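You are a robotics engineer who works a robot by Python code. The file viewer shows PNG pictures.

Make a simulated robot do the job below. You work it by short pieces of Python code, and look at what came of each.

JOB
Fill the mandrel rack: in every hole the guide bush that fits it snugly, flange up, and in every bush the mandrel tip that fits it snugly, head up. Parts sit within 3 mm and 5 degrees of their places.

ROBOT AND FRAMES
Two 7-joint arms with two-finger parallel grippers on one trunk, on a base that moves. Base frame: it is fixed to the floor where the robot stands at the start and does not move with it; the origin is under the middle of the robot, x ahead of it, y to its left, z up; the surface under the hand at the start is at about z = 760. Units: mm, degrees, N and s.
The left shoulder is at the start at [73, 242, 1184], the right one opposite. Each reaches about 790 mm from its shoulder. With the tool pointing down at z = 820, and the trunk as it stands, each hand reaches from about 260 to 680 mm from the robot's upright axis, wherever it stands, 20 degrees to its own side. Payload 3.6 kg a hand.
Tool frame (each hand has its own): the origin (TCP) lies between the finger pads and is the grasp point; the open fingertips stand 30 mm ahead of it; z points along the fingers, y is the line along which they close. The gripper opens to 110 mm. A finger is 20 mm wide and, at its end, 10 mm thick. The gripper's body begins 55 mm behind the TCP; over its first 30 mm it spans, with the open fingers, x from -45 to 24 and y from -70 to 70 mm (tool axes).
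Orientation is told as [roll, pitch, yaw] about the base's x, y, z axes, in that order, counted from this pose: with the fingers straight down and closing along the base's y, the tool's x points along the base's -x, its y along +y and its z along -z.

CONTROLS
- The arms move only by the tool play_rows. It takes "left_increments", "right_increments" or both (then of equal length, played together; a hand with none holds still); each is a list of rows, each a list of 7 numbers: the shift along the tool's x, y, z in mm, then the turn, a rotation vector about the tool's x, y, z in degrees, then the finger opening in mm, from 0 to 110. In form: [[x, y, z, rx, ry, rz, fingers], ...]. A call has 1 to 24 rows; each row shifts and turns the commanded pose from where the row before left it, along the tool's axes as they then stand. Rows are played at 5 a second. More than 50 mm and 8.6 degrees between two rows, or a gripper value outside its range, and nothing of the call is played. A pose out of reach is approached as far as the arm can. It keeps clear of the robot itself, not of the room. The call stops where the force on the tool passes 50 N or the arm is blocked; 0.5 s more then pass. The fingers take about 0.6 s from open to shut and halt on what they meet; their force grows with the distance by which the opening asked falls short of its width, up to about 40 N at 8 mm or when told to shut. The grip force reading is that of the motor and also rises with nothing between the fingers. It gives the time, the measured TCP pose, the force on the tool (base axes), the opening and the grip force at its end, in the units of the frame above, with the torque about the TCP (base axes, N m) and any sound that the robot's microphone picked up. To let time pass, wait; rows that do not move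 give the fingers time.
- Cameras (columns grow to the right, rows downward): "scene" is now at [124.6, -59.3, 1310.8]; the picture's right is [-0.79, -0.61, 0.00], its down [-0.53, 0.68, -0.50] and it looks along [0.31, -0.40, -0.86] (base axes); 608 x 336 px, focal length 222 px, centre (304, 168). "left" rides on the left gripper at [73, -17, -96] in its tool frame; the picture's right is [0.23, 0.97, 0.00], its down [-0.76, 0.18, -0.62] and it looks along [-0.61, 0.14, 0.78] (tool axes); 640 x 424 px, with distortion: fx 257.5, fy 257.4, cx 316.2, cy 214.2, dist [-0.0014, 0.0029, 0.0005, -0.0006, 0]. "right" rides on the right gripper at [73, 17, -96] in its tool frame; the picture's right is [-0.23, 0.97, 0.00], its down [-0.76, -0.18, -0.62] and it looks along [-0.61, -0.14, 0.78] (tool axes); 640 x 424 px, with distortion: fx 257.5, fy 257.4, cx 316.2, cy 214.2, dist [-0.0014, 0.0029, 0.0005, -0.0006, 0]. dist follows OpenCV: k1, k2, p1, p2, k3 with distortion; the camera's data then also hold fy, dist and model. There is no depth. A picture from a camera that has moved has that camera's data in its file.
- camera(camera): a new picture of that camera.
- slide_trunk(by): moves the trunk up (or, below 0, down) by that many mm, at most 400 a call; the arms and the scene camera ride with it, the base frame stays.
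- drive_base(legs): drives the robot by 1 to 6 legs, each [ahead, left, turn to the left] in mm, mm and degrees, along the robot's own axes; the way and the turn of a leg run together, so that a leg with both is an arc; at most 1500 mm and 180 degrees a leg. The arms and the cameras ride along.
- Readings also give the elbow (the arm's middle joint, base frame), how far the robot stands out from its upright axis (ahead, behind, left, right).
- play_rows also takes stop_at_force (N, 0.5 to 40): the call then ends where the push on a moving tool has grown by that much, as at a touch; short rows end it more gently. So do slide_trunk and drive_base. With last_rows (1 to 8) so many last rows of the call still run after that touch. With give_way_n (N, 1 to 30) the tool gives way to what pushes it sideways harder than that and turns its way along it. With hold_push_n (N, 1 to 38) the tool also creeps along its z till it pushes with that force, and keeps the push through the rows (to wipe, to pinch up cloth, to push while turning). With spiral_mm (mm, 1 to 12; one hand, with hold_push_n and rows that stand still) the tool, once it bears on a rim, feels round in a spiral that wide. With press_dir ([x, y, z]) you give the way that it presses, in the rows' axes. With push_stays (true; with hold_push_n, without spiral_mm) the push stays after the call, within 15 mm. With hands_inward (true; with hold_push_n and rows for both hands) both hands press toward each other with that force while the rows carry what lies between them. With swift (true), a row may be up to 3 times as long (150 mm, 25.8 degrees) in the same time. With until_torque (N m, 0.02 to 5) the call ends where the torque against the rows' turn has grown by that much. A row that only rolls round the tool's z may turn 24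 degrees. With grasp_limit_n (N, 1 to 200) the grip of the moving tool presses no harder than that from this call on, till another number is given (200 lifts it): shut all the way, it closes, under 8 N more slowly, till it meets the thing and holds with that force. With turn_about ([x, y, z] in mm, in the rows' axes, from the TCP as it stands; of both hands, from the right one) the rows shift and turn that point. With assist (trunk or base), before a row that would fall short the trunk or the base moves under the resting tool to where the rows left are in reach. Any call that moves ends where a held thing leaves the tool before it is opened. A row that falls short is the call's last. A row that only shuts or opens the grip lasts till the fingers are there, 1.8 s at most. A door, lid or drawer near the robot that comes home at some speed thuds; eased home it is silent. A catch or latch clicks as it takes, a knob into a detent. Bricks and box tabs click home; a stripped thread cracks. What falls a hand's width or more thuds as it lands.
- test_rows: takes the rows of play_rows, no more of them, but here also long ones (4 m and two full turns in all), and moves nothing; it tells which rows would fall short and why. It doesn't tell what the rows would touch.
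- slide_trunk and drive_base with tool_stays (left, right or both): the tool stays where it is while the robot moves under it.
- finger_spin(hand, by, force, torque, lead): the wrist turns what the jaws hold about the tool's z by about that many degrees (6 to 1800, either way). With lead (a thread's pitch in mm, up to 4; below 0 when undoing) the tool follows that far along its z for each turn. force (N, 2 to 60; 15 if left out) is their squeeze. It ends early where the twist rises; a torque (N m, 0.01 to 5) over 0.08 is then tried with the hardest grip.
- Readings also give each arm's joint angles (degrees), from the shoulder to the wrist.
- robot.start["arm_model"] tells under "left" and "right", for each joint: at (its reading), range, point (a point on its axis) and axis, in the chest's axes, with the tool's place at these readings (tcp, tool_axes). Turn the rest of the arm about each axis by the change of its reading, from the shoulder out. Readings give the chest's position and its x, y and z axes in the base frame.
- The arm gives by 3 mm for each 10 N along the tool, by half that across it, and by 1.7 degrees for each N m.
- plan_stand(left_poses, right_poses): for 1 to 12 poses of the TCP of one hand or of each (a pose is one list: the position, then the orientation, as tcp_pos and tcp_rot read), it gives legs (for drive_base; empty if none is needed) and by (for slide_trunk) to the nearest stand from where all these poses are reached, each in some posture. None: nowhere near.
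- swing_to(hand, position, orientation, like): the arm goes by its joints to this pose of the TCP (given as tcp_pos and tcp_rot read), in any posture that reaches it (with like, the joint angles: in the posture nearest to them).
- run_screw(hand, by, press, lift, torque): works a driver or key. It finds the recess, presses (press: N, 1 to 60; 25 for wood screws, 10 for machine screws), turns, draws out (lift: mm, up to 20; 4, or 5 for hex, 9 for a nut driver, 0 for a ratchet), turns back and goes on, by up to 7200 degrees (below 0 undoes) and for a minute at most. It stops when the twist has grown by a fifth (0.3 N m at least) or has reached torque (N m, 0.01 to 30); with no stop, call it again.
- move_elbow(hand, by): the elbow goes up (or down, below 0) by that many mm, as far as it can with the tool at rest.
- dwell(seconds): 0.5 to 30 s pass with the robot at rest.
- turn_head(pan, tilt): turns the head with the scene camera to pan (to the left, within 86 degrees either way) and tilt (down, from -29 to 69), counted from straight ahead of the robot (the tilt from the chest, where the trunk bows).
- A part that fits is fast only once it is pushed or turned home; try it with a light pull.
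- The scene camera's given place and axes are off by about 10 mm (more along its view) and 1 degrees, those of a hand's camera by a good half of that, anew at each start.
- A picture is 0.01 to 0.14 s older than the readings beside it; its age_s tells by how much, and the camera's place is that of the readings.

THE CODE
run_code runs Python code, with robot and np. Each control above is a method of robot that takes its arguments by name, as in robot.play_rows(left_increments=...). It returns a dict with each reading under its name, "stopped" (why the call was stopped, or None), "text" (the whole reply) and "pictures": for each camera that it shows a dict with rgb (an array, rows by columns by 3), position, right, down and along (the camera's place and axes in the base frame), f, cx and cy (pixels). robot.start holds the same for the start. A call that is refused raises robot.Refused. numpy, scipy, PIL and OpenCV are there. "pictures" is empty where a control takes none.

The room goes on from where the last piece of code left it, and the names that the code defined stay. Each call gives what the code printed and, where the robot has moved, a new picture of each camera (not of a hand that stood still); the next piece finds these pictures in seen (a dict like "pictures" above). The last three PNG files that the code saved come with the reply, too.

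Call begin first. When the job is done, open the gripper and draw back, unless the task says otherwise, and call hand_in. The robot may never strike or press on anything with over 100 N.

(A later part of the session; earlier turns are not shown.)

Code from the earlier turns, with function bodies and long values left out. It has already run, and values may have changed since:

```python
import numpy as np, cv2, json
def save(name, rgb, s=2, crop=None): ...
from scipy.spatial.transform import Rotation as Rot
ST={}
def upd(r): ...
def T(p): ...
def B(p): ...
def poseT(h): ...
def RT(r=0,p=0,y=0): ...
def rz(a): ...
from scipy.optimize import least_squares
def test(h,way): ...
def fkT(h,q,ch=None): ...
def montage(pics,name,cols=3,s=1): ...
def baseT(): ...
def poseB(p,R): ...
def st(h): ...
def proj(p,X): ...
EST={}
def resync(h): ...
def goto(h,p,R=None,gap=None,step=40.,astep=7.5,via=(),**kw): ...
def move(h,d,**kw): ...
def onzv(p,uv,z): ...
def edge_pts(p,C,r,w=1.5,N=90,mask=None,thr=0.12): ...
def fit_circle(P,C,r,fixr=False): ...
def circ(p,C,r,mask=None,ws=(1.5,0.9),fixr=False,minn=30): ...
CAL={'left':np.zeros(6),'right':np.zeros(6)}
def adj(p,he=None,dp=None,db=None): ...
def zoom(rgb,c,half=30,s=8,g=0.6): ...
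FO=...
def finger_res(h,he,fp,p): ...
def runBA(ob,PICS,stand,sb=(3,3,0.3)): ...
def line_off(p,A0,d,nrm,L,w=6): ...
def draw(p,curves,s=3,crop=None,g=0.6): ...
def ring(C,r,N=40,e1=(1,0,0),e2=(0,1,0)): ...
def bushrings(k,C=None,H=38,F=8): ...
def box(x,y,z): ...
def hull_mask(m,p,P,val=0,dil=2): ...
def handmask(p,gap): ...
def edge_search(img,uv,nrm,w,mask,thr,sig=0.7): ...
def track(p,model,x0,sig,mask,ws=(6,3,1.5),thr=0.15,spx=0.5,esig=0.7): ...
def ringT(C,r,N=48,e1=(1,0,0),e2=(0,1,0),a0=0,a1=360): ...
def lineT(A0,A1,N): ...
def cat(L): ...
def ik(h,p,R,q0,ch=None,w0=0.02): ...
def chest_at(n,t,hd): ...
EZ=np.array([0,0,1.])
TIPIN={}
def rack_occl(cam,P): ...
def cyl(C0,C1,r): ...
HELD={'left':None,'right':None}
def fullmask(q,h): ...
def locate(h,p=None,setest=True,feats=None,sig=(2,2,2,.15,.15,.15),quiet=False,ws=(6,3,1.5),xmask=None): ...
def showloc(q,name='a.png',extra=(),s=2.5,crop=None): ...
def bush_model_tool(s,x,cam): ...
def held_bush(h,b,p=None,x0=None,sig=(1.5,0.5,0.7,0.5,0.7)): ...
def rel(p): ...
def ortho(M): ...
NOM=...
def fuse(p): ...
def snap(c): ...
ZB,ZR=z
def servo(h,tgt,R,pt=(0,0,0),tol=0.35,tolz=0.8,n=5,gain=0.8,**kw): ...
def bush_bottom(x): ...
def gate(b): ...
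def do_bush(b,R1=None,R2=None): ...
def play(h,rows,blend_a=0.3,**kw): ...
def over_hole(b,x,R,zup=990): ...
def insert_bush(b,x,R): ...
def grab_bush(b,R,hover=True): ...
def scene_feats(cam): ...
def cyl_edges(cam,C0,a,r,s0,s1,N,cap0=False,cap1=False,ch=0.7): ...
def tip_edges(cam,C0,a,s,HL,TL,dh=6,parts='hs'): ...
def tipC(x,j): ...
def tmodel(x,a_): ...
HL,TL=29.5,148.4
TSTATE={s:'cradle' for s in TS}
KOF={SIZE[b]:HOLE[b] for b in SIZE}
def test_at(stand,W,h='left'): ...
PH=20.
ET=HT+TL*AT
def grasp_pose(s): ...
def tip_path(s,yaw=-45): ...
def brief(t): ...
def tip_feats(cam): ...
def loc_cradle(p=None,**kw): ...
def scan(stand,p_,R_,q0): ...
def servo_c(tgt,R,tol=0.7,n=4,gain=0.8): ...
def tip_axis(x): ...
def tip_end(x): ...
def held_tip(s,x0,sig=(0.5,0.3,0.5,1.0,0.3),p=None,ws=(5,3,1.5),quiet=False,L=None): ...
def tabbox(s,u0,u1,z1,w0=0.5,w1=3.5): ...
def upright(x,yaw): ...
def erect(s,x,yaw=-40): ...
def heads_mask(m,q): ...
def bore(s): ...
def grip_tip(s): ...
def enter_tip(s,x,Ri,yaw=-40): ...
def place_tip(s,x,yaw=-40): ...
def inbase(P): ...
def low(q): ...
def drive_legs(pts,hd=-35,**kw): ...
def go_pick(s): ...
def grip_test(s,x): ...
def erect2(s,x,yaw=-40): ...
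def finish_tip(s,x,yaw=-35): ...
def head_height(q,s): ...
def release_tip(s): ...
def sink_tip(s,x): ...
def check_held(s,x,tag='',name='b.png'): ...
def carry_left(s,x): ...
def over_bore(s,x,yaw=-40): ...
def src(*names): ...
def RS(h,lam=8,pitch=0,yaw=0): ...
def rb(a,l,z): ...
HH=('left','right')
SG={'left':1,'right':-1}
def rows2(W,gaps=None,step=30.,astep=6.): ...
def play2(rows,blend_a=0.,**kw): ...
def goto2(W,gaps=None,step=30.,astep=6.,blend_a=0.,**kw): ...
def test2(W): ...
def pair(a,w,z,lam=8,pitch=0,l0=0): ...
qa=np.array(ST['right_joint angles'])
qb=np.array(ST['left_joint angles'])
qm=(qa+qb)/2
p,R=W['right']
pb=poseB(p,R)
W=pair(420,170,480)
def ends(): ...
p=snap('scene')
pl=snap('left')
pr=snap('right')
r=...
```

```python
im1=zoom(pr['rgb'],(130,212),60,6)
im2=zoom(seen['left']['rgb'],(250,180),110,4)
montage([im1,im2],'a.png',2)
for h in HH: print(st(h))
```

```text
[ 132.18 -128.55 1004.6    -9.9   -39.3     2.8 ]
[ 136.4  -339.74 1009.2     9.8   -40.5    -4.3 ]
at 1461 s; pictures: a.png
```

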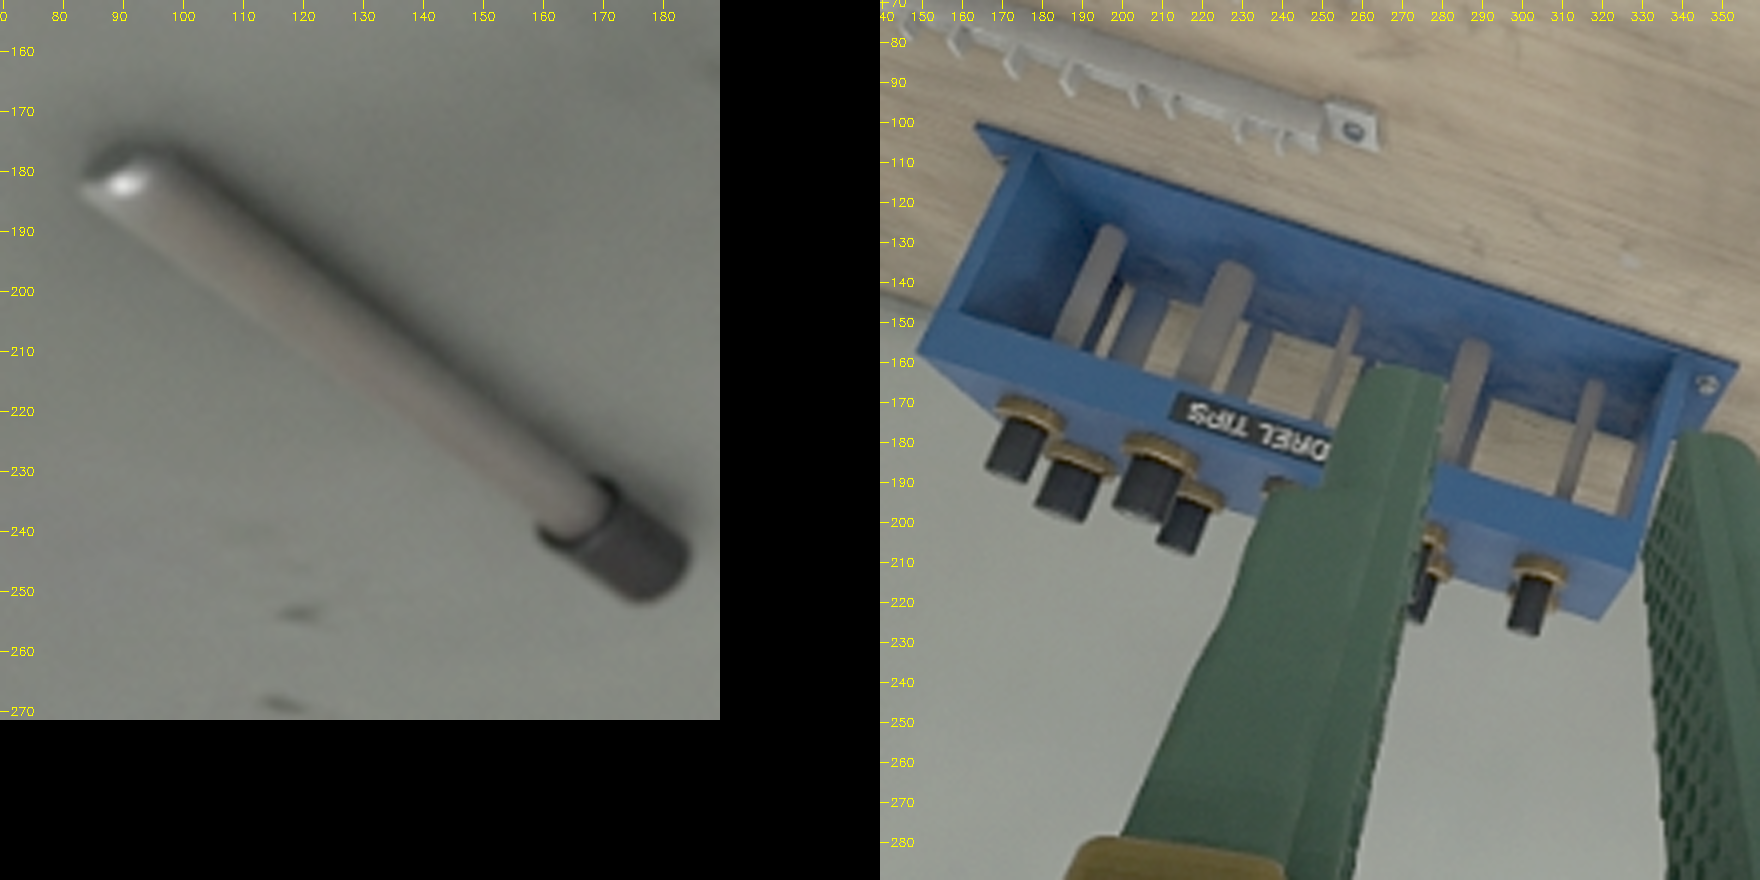

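```python
W={h:(rb(380,SG[h]*260,1480),RT(0,-PH,baseT()[2])) for h in HH}; t=test2(W); print(t)
assert 'every' in t
goto2(W,blend_a=0.3)
r=upd(robot.slide_trunk(by=-400)); print(r['stopped'],ST['trunk travel left (down, up)'])
for h in HH: resync(h); print(h,st(h),ST[h+'_joint angles'])
FP=[]
for g in (110,70,30):
    play('right',[[0,0,0,0,0,0,g]],blend_a=0); upd(robot.dwell(seconds=0.7)); FP.append(snap('right')); print(FP[-1]['gap'])
ims=[]
for p in FP:
    q=adj(p)
    for sg in(-1,1):
        c=proj(q,p['tcp']+p['R']@np.array([0,sg*p['gap']/2,30]))[0]; ims.append(zoom(p['rgb'],c,32,9))
montage(ims,'a.png',2)
```

```text
every row is in reach
None [-300.0, 464.0]
left [ -25.87   27.19 1081.2    -0.2   -19.9    -0.5 ] [100.0, 68.6, -72.1, 141.2, 125.9, -117.6, 111.2]
right [ -31.67 -494.47 1082.5    -0.1   -20.2    -0.7 ] [101.1, 69.4, -73.0, 141.3, 125.4, -116.6, 109.5]
109.7
69.6
29.9
at 1479 s; pictures: scene, right, left, a.png
```

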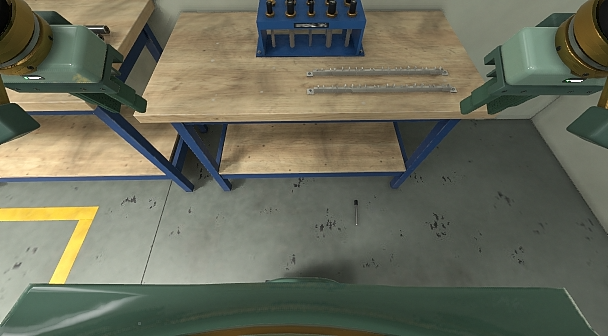

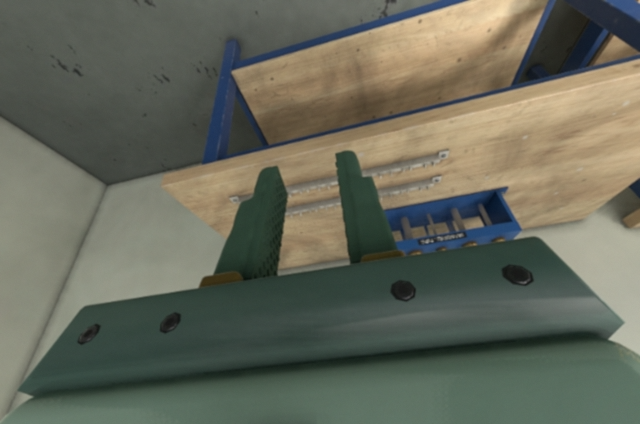

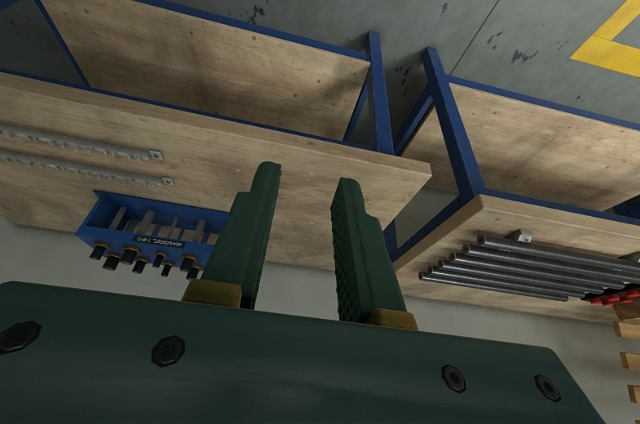

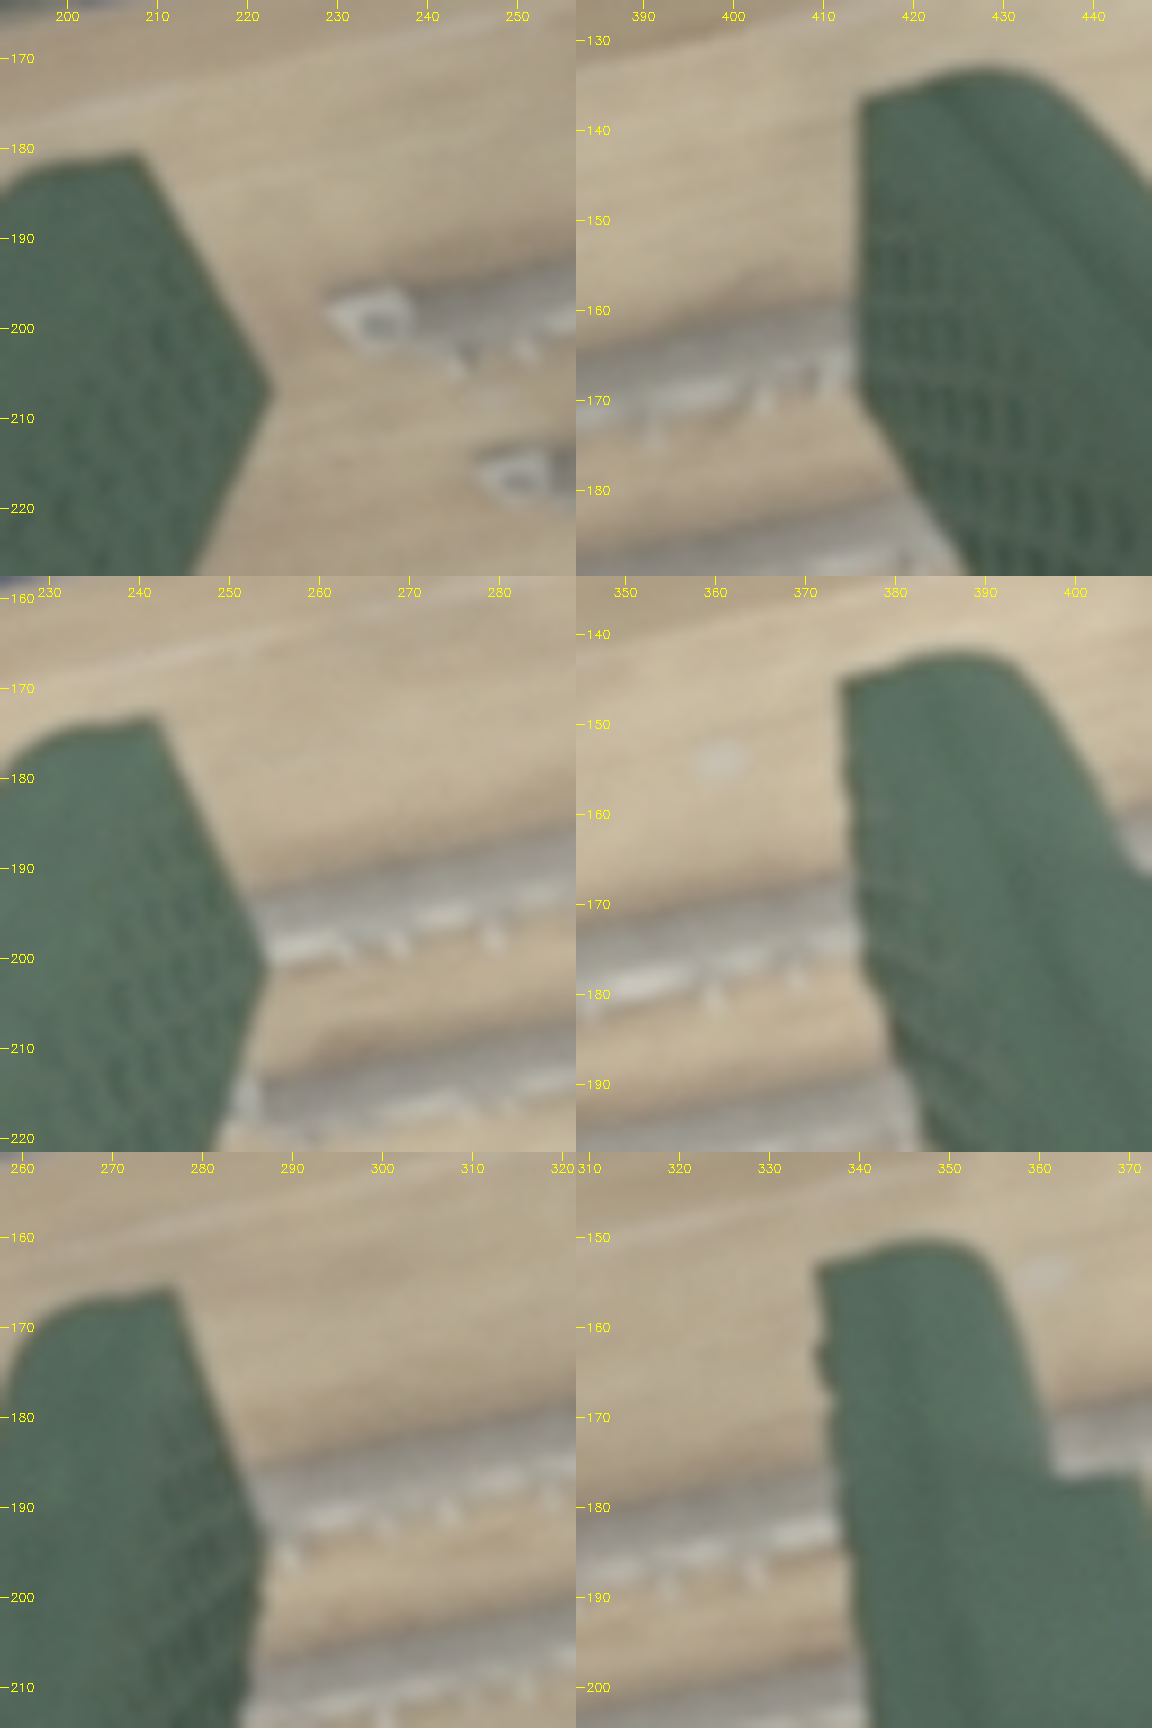

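```python
FO['right']=[(1,-55,208.3,180.4),(-1,-55,223.1,206.9),(1,55,413.9,136.6),(-1,55,413.8,169.8),(1,-35,242.2,172.9),(-1,-35,254.7,201.1),(1,35,373.6,145.0),(-1,35,376.1,176.4),(1,-15,277.2,165.1),(-1,-15,287.1,193.1),(1,15,334.8,153.0)]
sL=least_squares(lambda fp:finger_res('left',CAL['left'],fp,pl),[10,0,30]); FPAR=sL.x; print('fp',FPAR,np.std(sL.fun))
sR=least_squares(lambda he:np.r_[finger_res('right',he,FPAR,FP[0])/0.5,he/[8,8,8,.6,.6,.6]],np.zeros(6)); print('he',sR.x,np.std(sR.fun[:-6])*0.5)
CAL['right']=sR.x.copy()
drive_legs([(-400,-80),(-70,-80)],20)
play('right',[[0,0,0,0,0,0,110]],blend_a=0)
VW=[]
for (r_,p_,y_,z) in ((0,-20,20,1040),(0,-20,60,1020),(0,-20,-25,1020),(0,0,20,1030),(0,-45,20,1020),(20,-20,20,1020),(-20,-20,20,1020),(0,-20,35,990)):
    R=RT(r_,p_,y_); cam=R@NOM['right'][0]; d=R@(NOM['right'][1][:,2]-0.38*NOM['right'][1][:,1])
    tg=np.array([595,-320,ZR]); C=tg+d*((z+cam[2])-ZR)/d[2]; P=C-cam; VW.append((P,R)); print(P.round(),brief(test('right',[(P,R)])))
```

```text
fp [ 9.75  1.   29.9 ] 0.2622813574736381
he [-2.6   1.27  1.35 -0.4  -0.48 -0.29] 0.4473862479541872
base [-80.98 -79.85  20.3 ]
[ 536. -340. 1040.] ok
[ 571. -361. 1020.] ok
[ 552. -300. 1020.] ok
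[ 594. -320. 1030.] ok
[ 444. -370. 1020.] ok
[ 565. -384. 1020.] ok
[ 530. -289. 1020.] ok
[ 577. -336.  990.] ok
at 1487 s; pictures: scene, right, left
```

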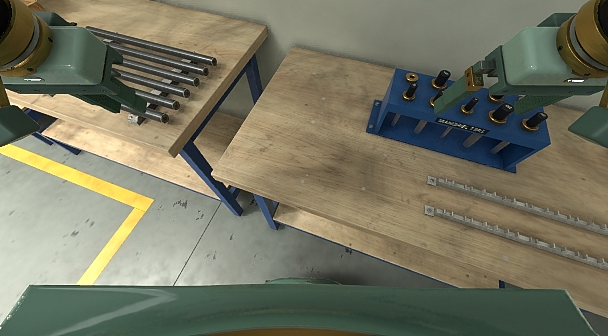

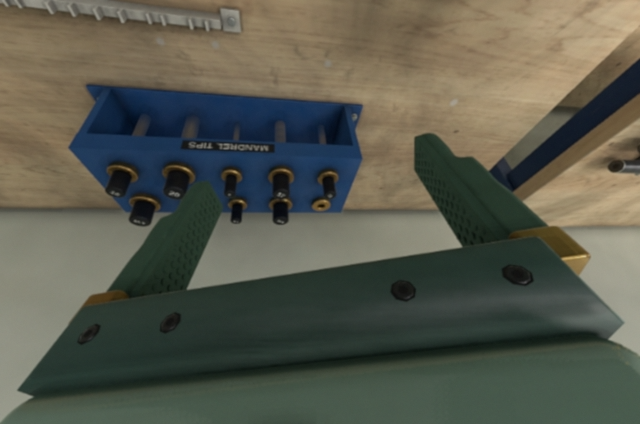

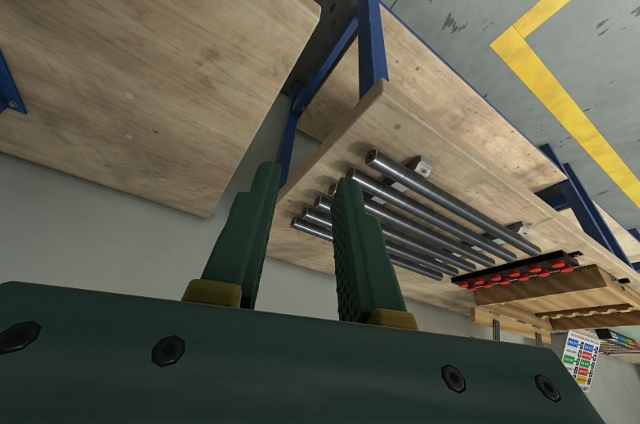

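```python
RP=[]
for P,R in VW:
    goto('right',P,R,step=25); upd(robot.dwell(seconds=0.6)); RP.append(snap('right'))
QS=[locate('right',p,setest=False,sig=(6,6,6,1,1,1),ws=(10,6,3,1.5),xmask=heads_mask) for p in RP]
montage([draw(q,[scene_feats(q['position'])[0]],1.5,(0,0,640,300)) for q in QS],'a.png',2)
```

```text
loc right [ 0.32  0.66  0.42 -0.03  0.22  0.2 ] n 335 / 359 rms 0.32 vs est [-41.42  -4.55  48.18]
loc right [ 5.08 -1.16 -2.83  0.47  0.91  0.71] n 168 / 206 rms 0.46 vs est [  0.87 -25.5   27.26]
loc right [ 0.27  0.38 -0.45  0.14 -0.14  0.23] n 232 / 251 rms 0.32 vs est [-23.41  36.02  30.57]
loc right [ 2.32 -1.58 -1.01  0.53  0.73  0.43] n 225 / 322 rms 0.56 vs est [22.11 14.42 38.29]
loc right [ 0.15 -0.01  0.34  0.01  0.26  0.28] n 268 / 288 rms 0.32 vs est [-131.67  -31.94   31.09]
loc right [ 0.45 -0.24 -0.51  0.11 -0.17  0.23] n 324 / 357 rms 0.37 vs est [-12.28 -49.11  32.5 ]
loc right [-0.28  0.15 -0.45  0.04  0.08 -0.01] n 303 / 343 rms 0.39 vs est [-45.22  47.08  29.06]
loc right [ 3.76  0.87  0.55 -0.23  1.12 -0.23] n 154 / 213 rms 0.55 vs est [4.86 0.83 0.12]
at 1507 s; pictures: scene, right, a.png
```

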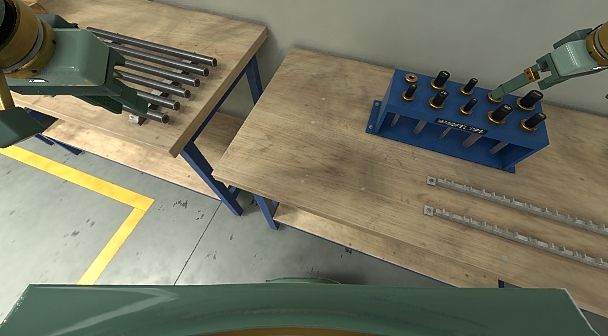

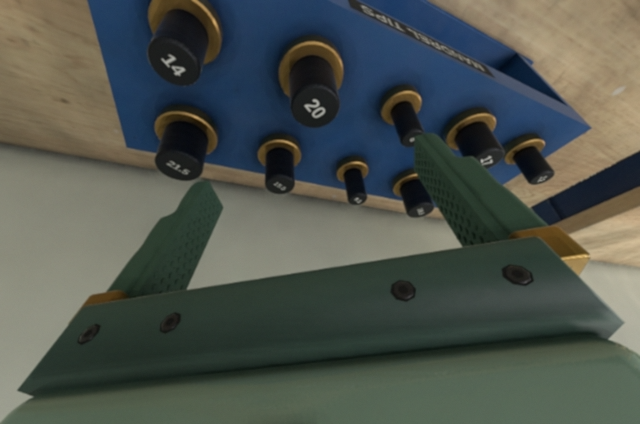

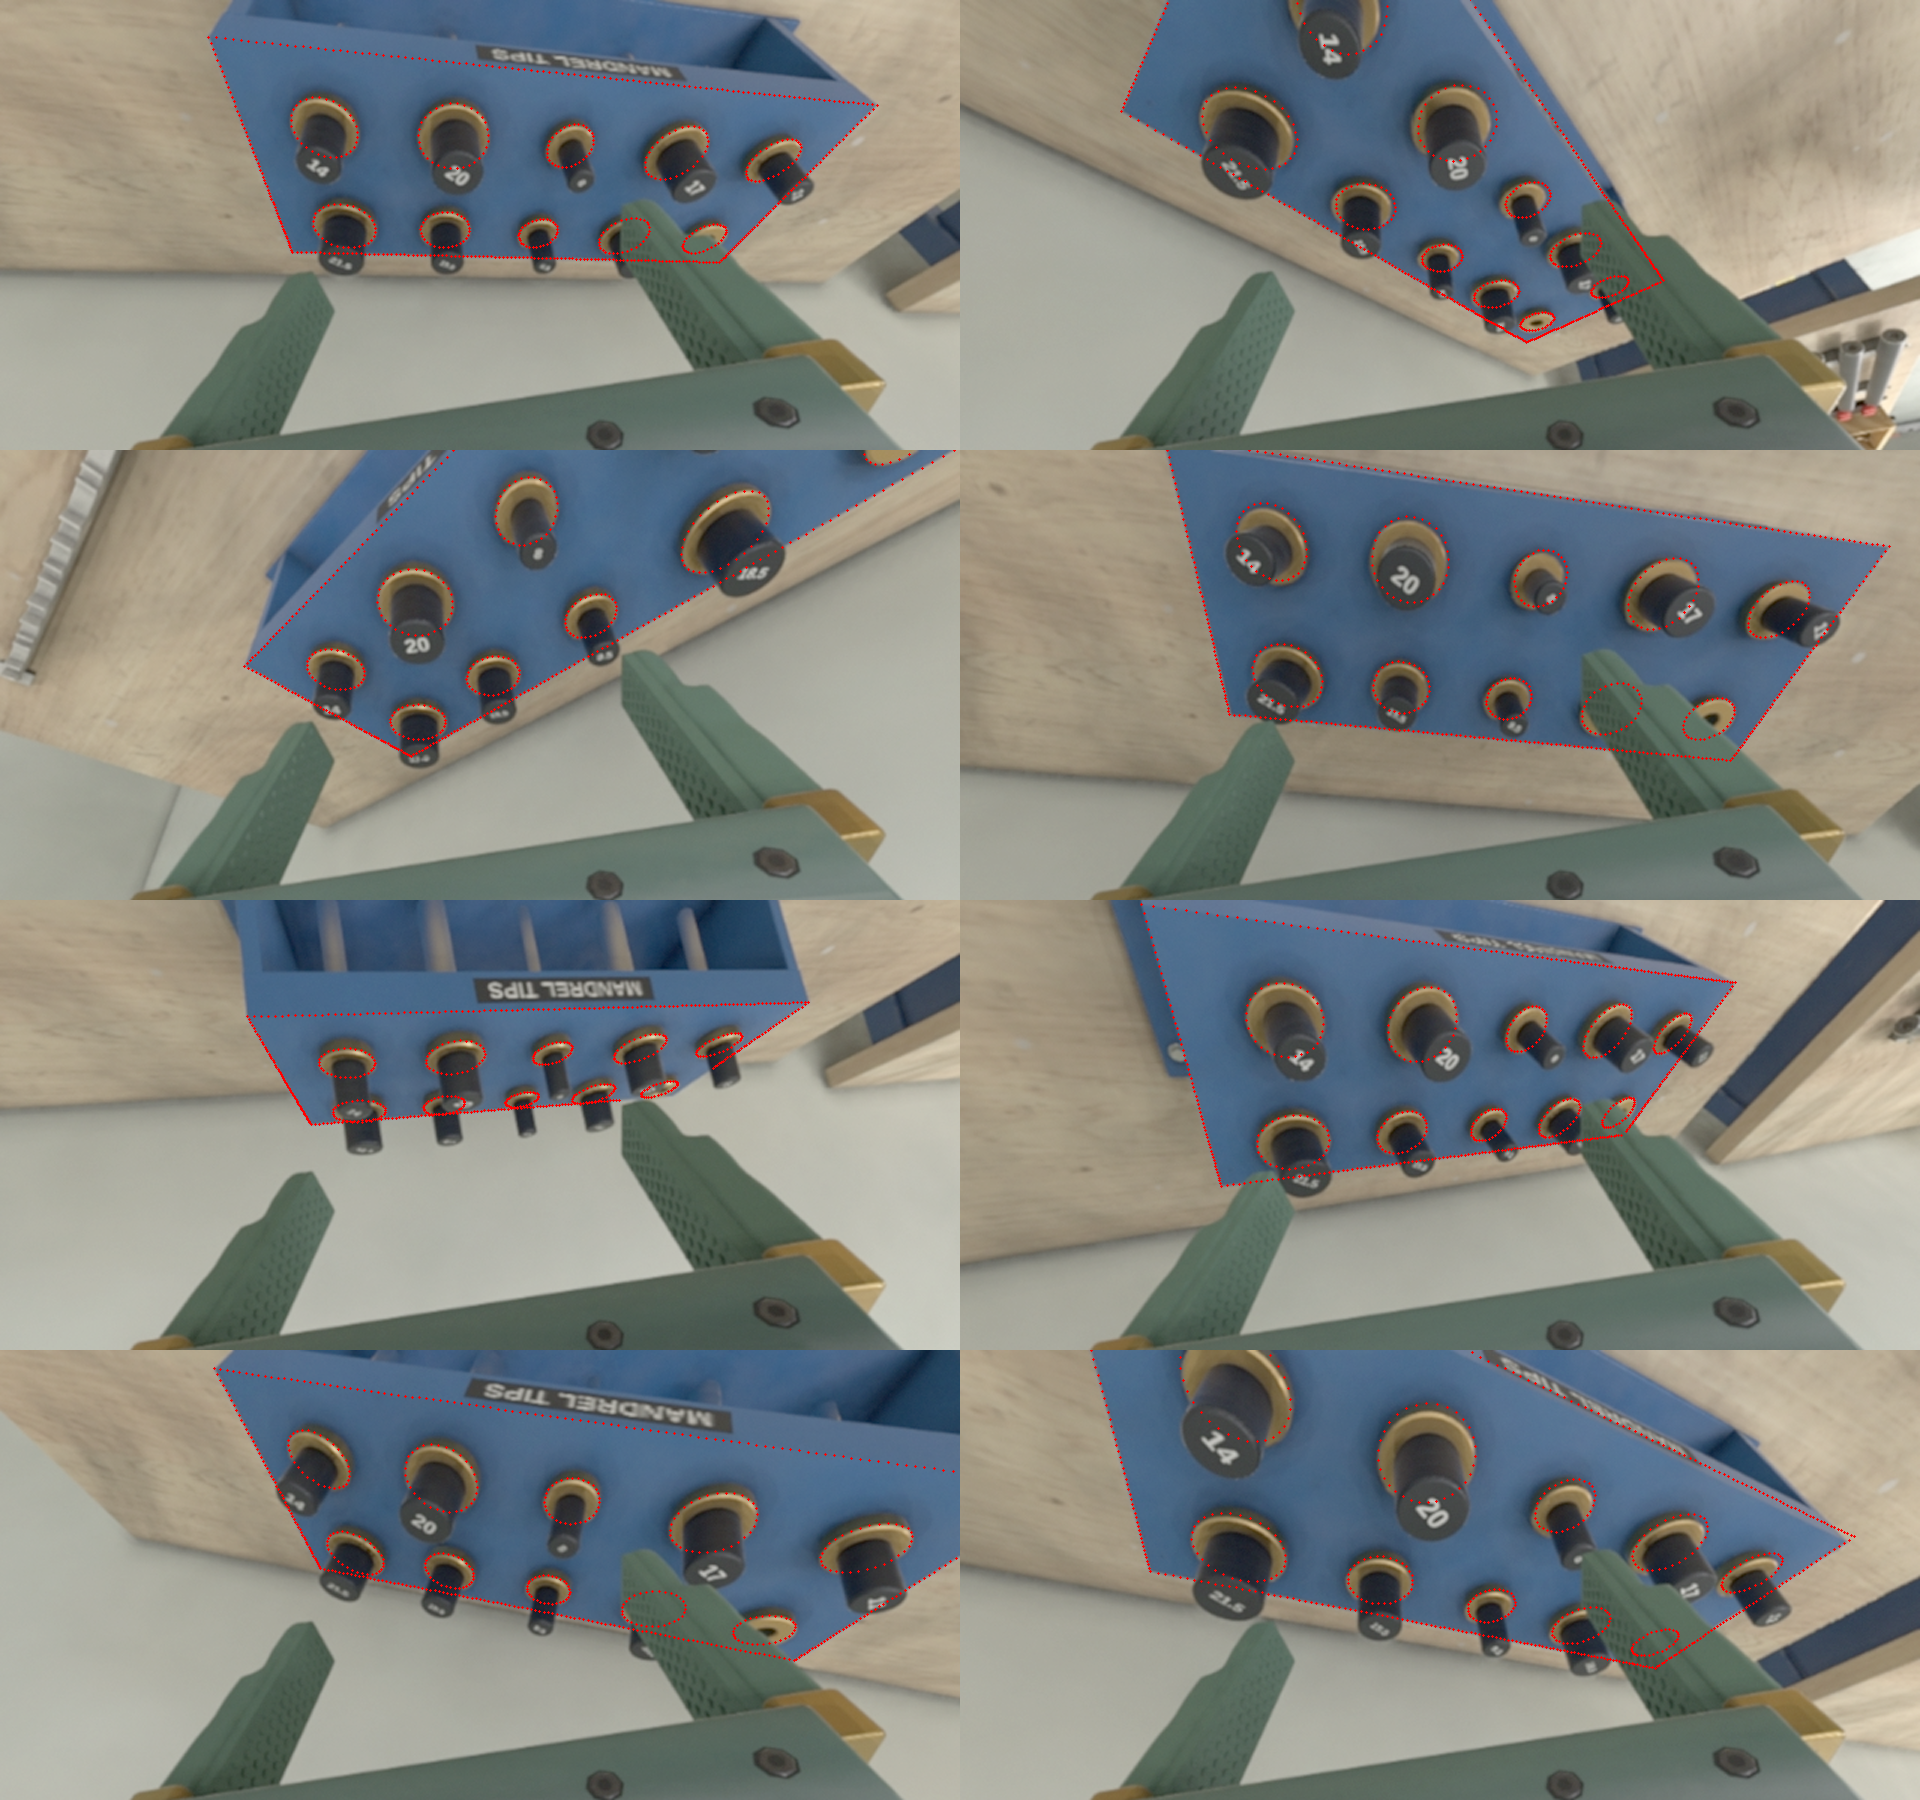

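```python
QS=[locate('right',p,setest=False,ws=(3,2,1.5),xmask=heads_mask) for p in RP]
def resid(z):
    he=z[:6]; db=z[6:9]; out=[]
    for p,q in zip(RP,QS):
        a=adj(p,he,None,db); Ma=np.c_[a['right'],a['down'],a['along']]; Mq=np.c_[q['right'],q['down'],q['along']]
        D=Rot.from_matrix(ortho(Mq)@ortho(Ma).T)
        tq=q['position']+D.apply(a['tcp']-a['position'])
        out+=[(tq-a['tcp'])/0.6,np.degrees(D.as_rotvec())/0.15]
    return np.r_[np.concatenate(out),finger_res('right',he,FPAR,FP[0])/0.5,db/[1.5,1.5,0.15]]
sR=least_squares(resid,np.r_[CAL['right'],0,0,0]); print(sR.x,np.std(sR.fun))
CAL['right']=sR.x[:6].copy()
QS=[locate('right',p,setest=False,ws=(3,2,1.5),xmask=heads_mask) for p in RP]
def head_height(q,s):
    Bo=bore(s); m=handmask(q,q['gap']); cam=q['position']
    v=cam-Bo; a=np.degrees(np.arctan2(v[1],v[0]))
    def model(x): return (q,)+ringT(Bo+[0,0,HL+x[0]],(s+7.05)/2-0.35,24,a0=a+110,a1=a+256)
    x,info=track(q,model,[0.],[3.],m,ws=(4,2,1.5),thr=0.1); return round(float(x[0]),2),info['n']
print({s_:head_height(QS[0],s_) for s_ in TIPIN.values()})
print({s_:head_height(QS[4],s_) for s_ in TIPIN.values()})
```

```text
loc right [ 0.23  0.66  0.37 -0.03  0.18  0.2 ] n 335 / 360 rms 0.33 vs est [-41.5   -4.55  48.12]
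loc right [-0.59  0.92 -0.78 -0.13 -0.11  0.2 ] n 238 / 277 rms 0.4 vs est [ -4.8  -23.41  29.3 ]
loc right [ 0.37  0.49 -0.38  0.12 -0.09  0.2 ] n 234 / 251 rms 0.32 vs est [-23.31  36.13  30.64]
loc right [-1.27  1.12  0.66 -0.1   0.06  0.  ] n 343 / 384 rms 0.4 vs est [18.52 17.12 39.96]
loc right [-0.07  0.2   0.32 -0.01  0.22  0.23] n 272 / 287 rms 0.31 vs est [-131.88  -31.73   31.06]
loc right [ 0.53 -0.17 -0.32  0.08 -0.1   0.22] n 323 / 353 rms 0.36 vs est [-12.21 -49.03  32.69]
loc right [-0.3   0.15 -0.47  0.04  0.07 -0.01] n 303 / 342 rms 0.39 vs est [-45.24  47.08  29.05]
loc right [ 0.19 -0.06  0.07  0.07 -0.    0.17] n 279 / 311 rms 0.38 vs est [ 1.3  -0.11 -0.36]
[-2.72  1.09  1.31 -0.45 -0.43 -0.34 -0.36  0.35  0.08] 0.7638750013542348
loc right [ 0.19  0.6   0.37 -0.02  0.12  0.14] n 339 / 364 rms 0.33 vs est [-41.54  -4.61  48.13]
loc right [-0.62  0.88 -0.77 -0.1  -0.15  0.14] n 233 / 273 rms 0.39 vs est [ -4.83 -23.46  29.32]
loc right [ 0.35  0.48 -0.32  0.08 -0.11  0.15] n 236 / 253 rms 0.31 vs est [-23.33  36.13  30.7 ]
loc right [-1.28  1.14  0.7  -0.13  0.01 -0.05] n 344 / 385 rms 0.4 vs est [18.52 17.13 40.  ]
loc right [-0.08  0.14  0.29  0.02  0.17  0.17] n 263 / 278 rms 0.31 vs est [-131.9   -31.79   31.03]
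loc right [ 0.48 -0.2  -0.35  0.07 -0.15  0.14] n 319 / 348 rms 0.36 vs est [-12.26 -49.06  32.67]
loc right [-0.36  0.17 -0.44  0.02 -0.   -0.05] n 301 / 340 rms 0.38 vs est [-45.29  47.1   29.07]
loc right [ 0.16 -0.07  0.1   0.07 -0.05  0.11] n 279 / 312 rms 0.39 vs est [ 1.26 -0.12 -0.33]
{11: (1.26, 21), 14: (1.47, 21), 9.5: (-0.67, 11), 15.5: (1.36, 24), 18.5: (0.0, 0), 21.5: (1.52, 19), 8: (-3.05, 12), 17: (0.58, 24), 20: (1.69, 24)}
{11: (1.4, 20), 14: (0.54, 10), 9.5: (1.33, 17), 15.5: (1.81, 24), 18.5: (1.6, 20), 21.5: (1.55, 24), 8: (-2.14, 10), 17: (0.0, 0), 20: (2.72, 15)}
at 1507 s; pictures: none, as the robot has not moved
```

```python
play('right',[[0,0,0,0,0,0,40]],blend_a=0)
for lam in (0,2.5,5):
    for w in (84,78,72):
        print(lam,w,brief(test2([pair(450,170,900,lam),pair(450,w,900,lam)])))
X0=np.array([-4.3,0,5.5,20.,0])
for yaw in (10,20,35):
    Ri=upright(X0,yaw); Bo=bore(21.5); P=Bo+[0,0,HL+1.3]-Ri@X0[:3]
    print(yaw,brief(test('right',[(P+[0,0,70],Ri),(P,Ri),(P+[0,0,175],Ri)])))
```

```text
0 84 ok
0 78 ok
0 72 ok
2.5 84 ok
2.5 78 ok
2.5 72 ok
5 84 ok
5 78 ok
5 72 ok
10 ok
20 ok
35 ok
at 1508 s; pictures: scene, right
```

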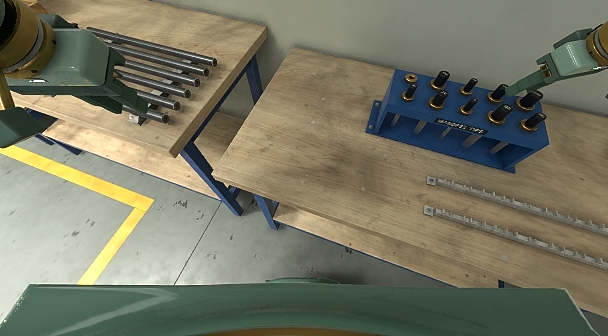

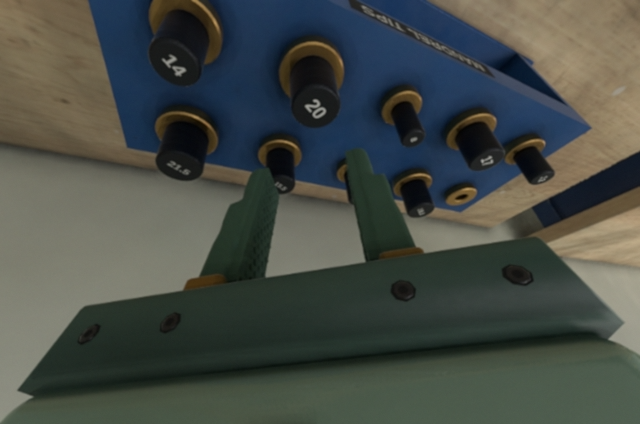

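```python
HB=1.3
def held_tip(s,x0,sig=(0.5,0.3,0.5,1.0,0.3),p=None,ws=(5,3,1.5),quiet=False,L=None,h='left'):
    if p is None:
        upd(robot.dwell(seconds=0.5)); p=snap(h)
    q=adj(p); cam=q['R'].T@(q['position']-q['tcp']); m=handmask(q,p['gap'])
    def model(x):
        a=tip_axis(x); C=np.array(x[:3])
        v=cam-C; w=v-(v@a)*a; e1=w/np.linalg.norm(w); e2=np.cross(a,e1); r=(s+7.05)/2
        Ls=[ringT(C,r-0.35,20,e1,e2,120,246),ringT(C+HL*a,r-0.3,14,e1,e2,-50,57)]
        if L!=0: Ls+=cyl_edges(cam,C,a,s/2,HL+14,L or TL,36,cap1=L is None)
        P,Tn=cat(Ls); return q,q['tcp']+P@q['R'].T,Tn@q['R'].T
    x,info=track(p,model,x0,sig,m,ws=ws,thr=0.12 if h=='left' else 0.09,esig=0.7 if h=='left' else 1.0)
    if not quiet: print('held',h,s,x,'end',tip_end(x),'n',info['n'],info.get('N'),'rms',info['rms'],'gap',p['gap'])
    HELD[h]=[(x[:3],x[:3]+HL*tip_axis(x),(s+7)/2),(x[:3],tip_end(x),s/2)]
    return x,draw(q,[model(x)[1]],4,(230,10,400,260)),info
def around_head(h,s,yaw):
    Ri=upright(X0,yaw); Bo=bore(s); H=Bo+[0,0,HL+HB]; p0,Ra=EST[h]
    up=H+[0,0,45]-Ri@X0[:3]
    goto(h,up,Ri,gap=s+7+12,via=[([p0[0],p0[1],max(p0[2],up[2]+10)],Ra),(up+[0,0,10],Ri)],step=25)
    q,e=servo(h,H+[0,0,45],Ri,X0[:3],tol=1.0,tolz=2,n=3,xmask=heads_mask)
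    r=goto(h,H+[0,0,3]-Ri@X0[:3],Ri,step=4,stop_at_force=5,blend_a=0); assert not r['stopped']
    q,e=servo(h,H+[0,0,0.3],Ri,X0[:3],tol=0.45,tolz=0.8,n=6,xmask=heads_mask)
    print('F',ST[h+'_ft_force']); showloc(q,extra=[ring(H,(s+7)/2)],s=2)
    return q
q=around_head('right',21.5,20)
```

```text
servo 0 e [-0.58  1.01  2.29] ang [ 0.12  0.4  -0.16] n 154 rms 0.41
  servo 1 e [ 0.68  0.11 -0.81] ang [ 0.08  0.37 -0.16] n 153 rms 0.44
  servo 0 e [-1.17 -1.05 -2.14] ang [-0.1   0.18  0.17] n 133 rms 0.42
  servo 1 e [-0.12  0.52 -0.5 ] ang [-0.1   0.19  0.2 ] n 124 rms 0.43
  servo 2 e [-0.12  0.47 -0.56] ang [-0.09  0.19  0.22] n 125 rms 0.43
  servo 3 e [ 1.11 -0.55 -0.83] ang [-0.1   0.18  0.2 ] n 123 rms 0.42
  servo 4 e [0.01 0.1  0.06] ang [-0.01  0.19  0.23] n 134 rms 0.4
F [0.4, -0.5, 0.4]
at 1518 s; pictures: scene, right, a.png
```

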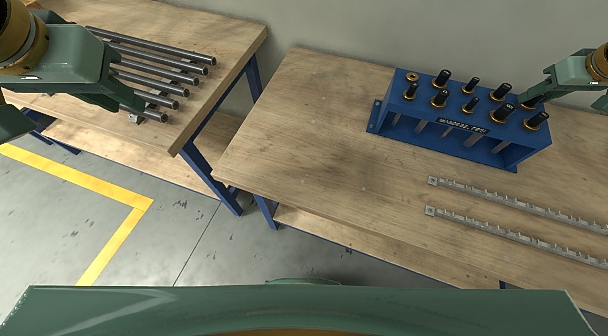

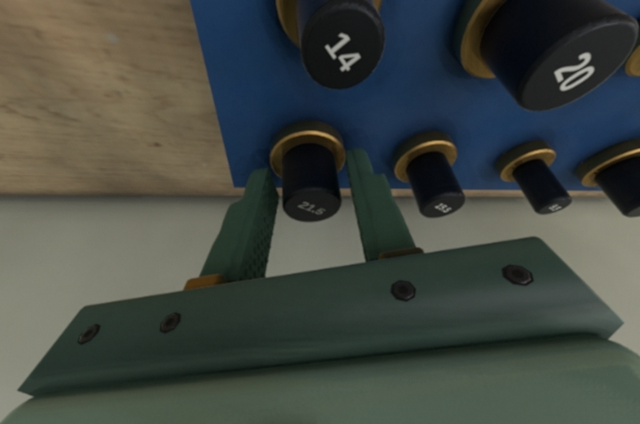

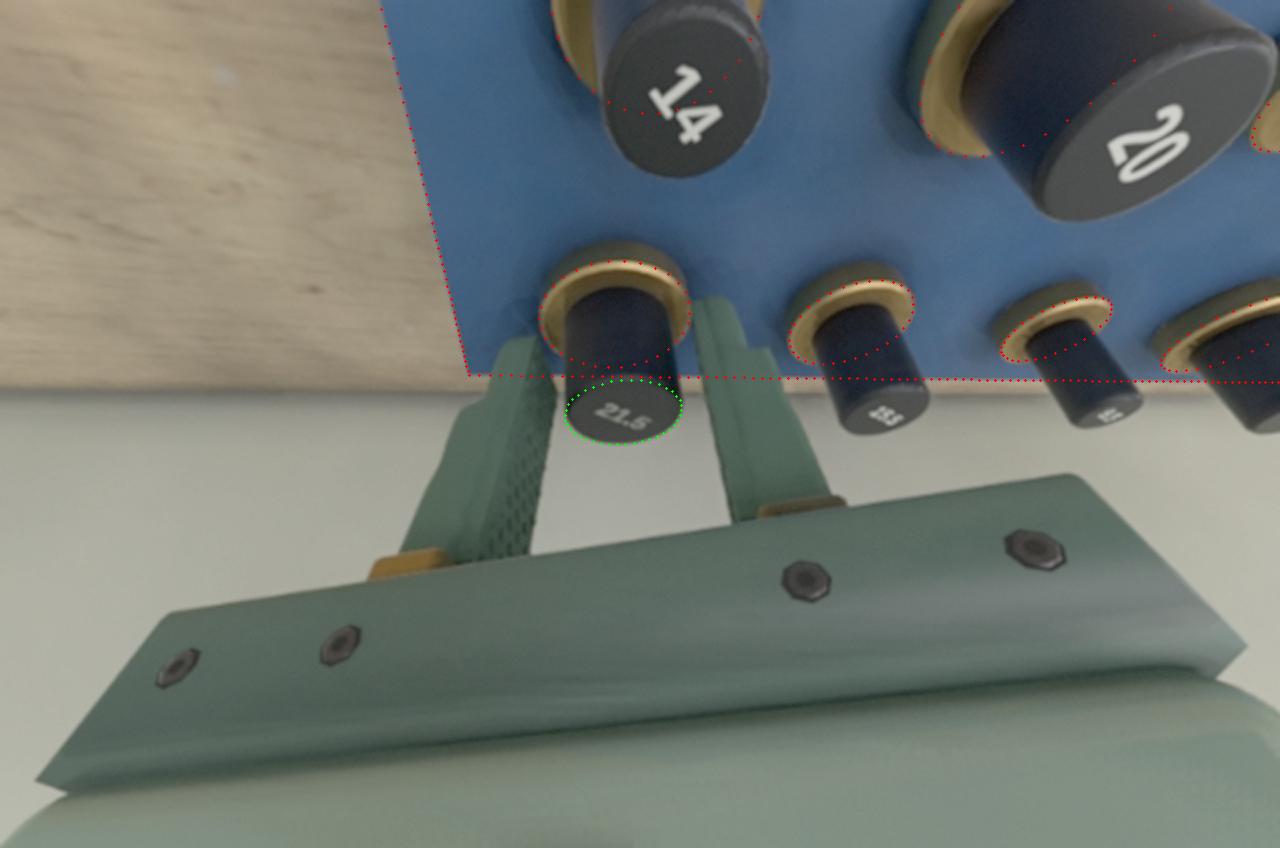

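```python
XS={}; SS={}
def close_on_head(h,s):
    play(h,[[0,0,0,0,0,0,0]],blend_a=0,grasp_limit_n=200)
    print('gap',ST[h+'_finger_gap'],'grip',ST[h+'_grip_force'],'F',ST[h+'_ft_force'],ST[h+'_wrist_torque'])
    assert abs(ST[h+'_finger_gap']-(s+7.1))<0.9
    q=locate(h,xmask=heads_mask); c=q['R'].T@(bore(s)+[0,0,HL+HB]-q['tcp']); a=q['R'].T@-EZ
    x0=np.r_[c[0],0,c[2],np.degrees(np.arctan2(a[0],a[2])),0]; print('by scene',c,x0[3],np.degrees(a[1]))
    x,im,info=held_tip(s,x0,sig=(0.3,0.3,0.7,0.3,0.2),p=q['raw'],L=0,h=h)
    TSTATE[s]='hand'; TIPIN.pop(KOF[s],None); SS[h]=s; XS[h]=x
    return x
def raise_in_bore(h,upto,stp=3):
    s=SS[h]; x=XS[h]; Bo=bore(s); hp=np.array(x[:3])+HL*tip_axis(x)
    for i in range(12):
        q=locate(h,quiet=True,xmask=heads_mask); d=q['tcp']+q['R']@hp-Bo
        print('  underside rel bore',d,'F',ST[h+'_ft_force'],'n',q['info']['n'],'gap',ST[h+'_finger_gap'])
        if d[2]>upto-3: return q
        dz=min(upto-d[2],8 if d[2]<5 else 26)
        r=move(h,[-0.5*d[0],-0.5*d[1],dz],step=2 if d[2]<5 else stp,stop_at_force=10); assert not r['stopped']
h='right'; s=21.5
x=close_on_head(h,s); q=raise_in_bore(h,45)
x1,im,info=held_tip(s,x,sig=(1,0.3,1,1,0.3),L=68,h=h,p=q['raw'])
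p0,R=EST[h]; goto(h,p0,R,via=[(p0+[0,0,10*(i%2==0)],R) for i in range(23)],step=13,blend_a=0); upd(robot.dwell(seconds=6))
x2,im2,info=held_tip(s,x1,sig=(1,0.3,1,1,0.3),L=68,h=h); montage([im,im2],'a.png',2,0.8); XS[h]=x2
```

```text
gap 28.7 grip 40.0 F [-0.9, 1.0, 1.5] [-0.01, -0.02, 0.0]
loc right [-0.64  0.39  0.94 -0.1  -0.27  0.06] n 138 / 158 rms 0.42 vs est [ 0.24  0.05 -0.13]
by scene [-4.08  0.13  5.54] 20.207166390481433 0.11982261454254473
held right 21.5 [-4.08  0.13  5.69 20.18  0.02] end [ 47.12   0.19 144.98] n 33 33 rms 0.11 gap 28.7
  underside rel bore [0.19 0.03 1.22] F [-0.5, 0.6, 2.2] n 131 gap 28.7
  underside rel bore [0.03 0.22 6.71] F [-2.7, -0.1, -4.8] n 135 gap 28.7
  underside rel bore [ 0.25 -0.12 32.72] F [-2.3, 1.3, -5.3] n 142 gap 28.7
  underside rel bore [-0.57  0.68 46.29] F [-0.1, 0.1, -5.5] n 149 gap 28.7
held right 21.5 [-4.08  0.02  5.95 19.3  -0.03] end [ 44.98  -0.06 146.01] n 84 93 rms 0.39 gap 28.7
held right 21.5 [-3.93 -0.01  5.98 18.65 -0.13] end [ 43.52  -0.35 146.59] n 78 92 rms 0.45 gap 28.7
at 1538 s; pictures: scene, right, a.png
```

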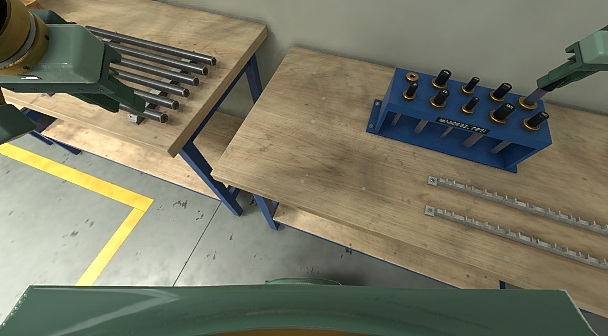

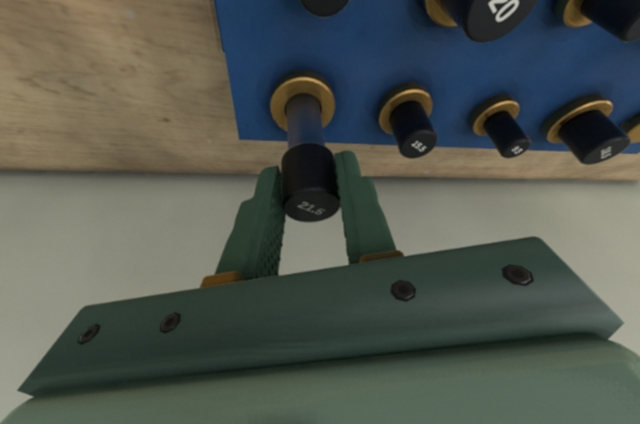

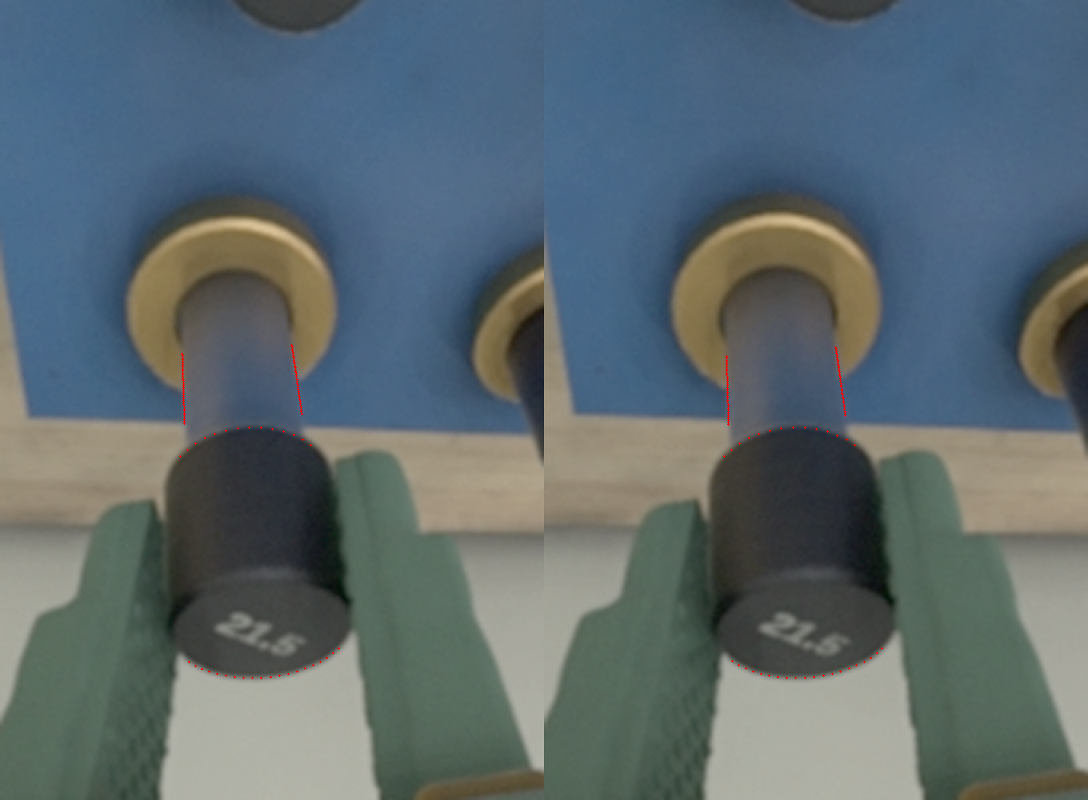

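```python
XS[h]=np.array([-4.08,0.1,5.7,20.1,0.0])
HELD[h]=[(XS[h][:3],XS[h][:3]+HL*tip_axis(XS[h]),(s+7)/2),(XS[h][:3],tip_end(XS[h]),s/2)]
q=raise_in_bore(h,150)
x,im,info=held_tip(s,XS[h],sig=(0.5,0.3,0.5,1,0.3),h=h,p=q['raw']); XS[h]=x; save('a.png',im,0.8)
```

```text
underside rel bore [ 0.45  0.19 46.89] F [-2.8, 0.7, -5.3] n 150 gap 28.7
  underside rel bore [ 0.18 -0.49 72.52] F [-0.4, 0.8, -4.4] n 177 gap 28.7
  underside rel bore [ 0.23  0.2  97.96] F [0.1, -0.3, -4.6] n 193 gap 28.7
  underside rel bore [  0.76  -0.39 124.39] F [-0.8, -0.2, -4.9] n 206 gap 28.7
  underside rel bore [ -0.09   0.95 149.93] F [0.4, -0.4, -5.7] n 217 gap 28.7
held right 21.5 [-4.21  0.05  6.02 19.76 -0.06] end [ 45.97  -0.11 145.68] n 109 112 rms 0.37 gap 28.7
at 1549 s; pictures: scene, right, a.png
```

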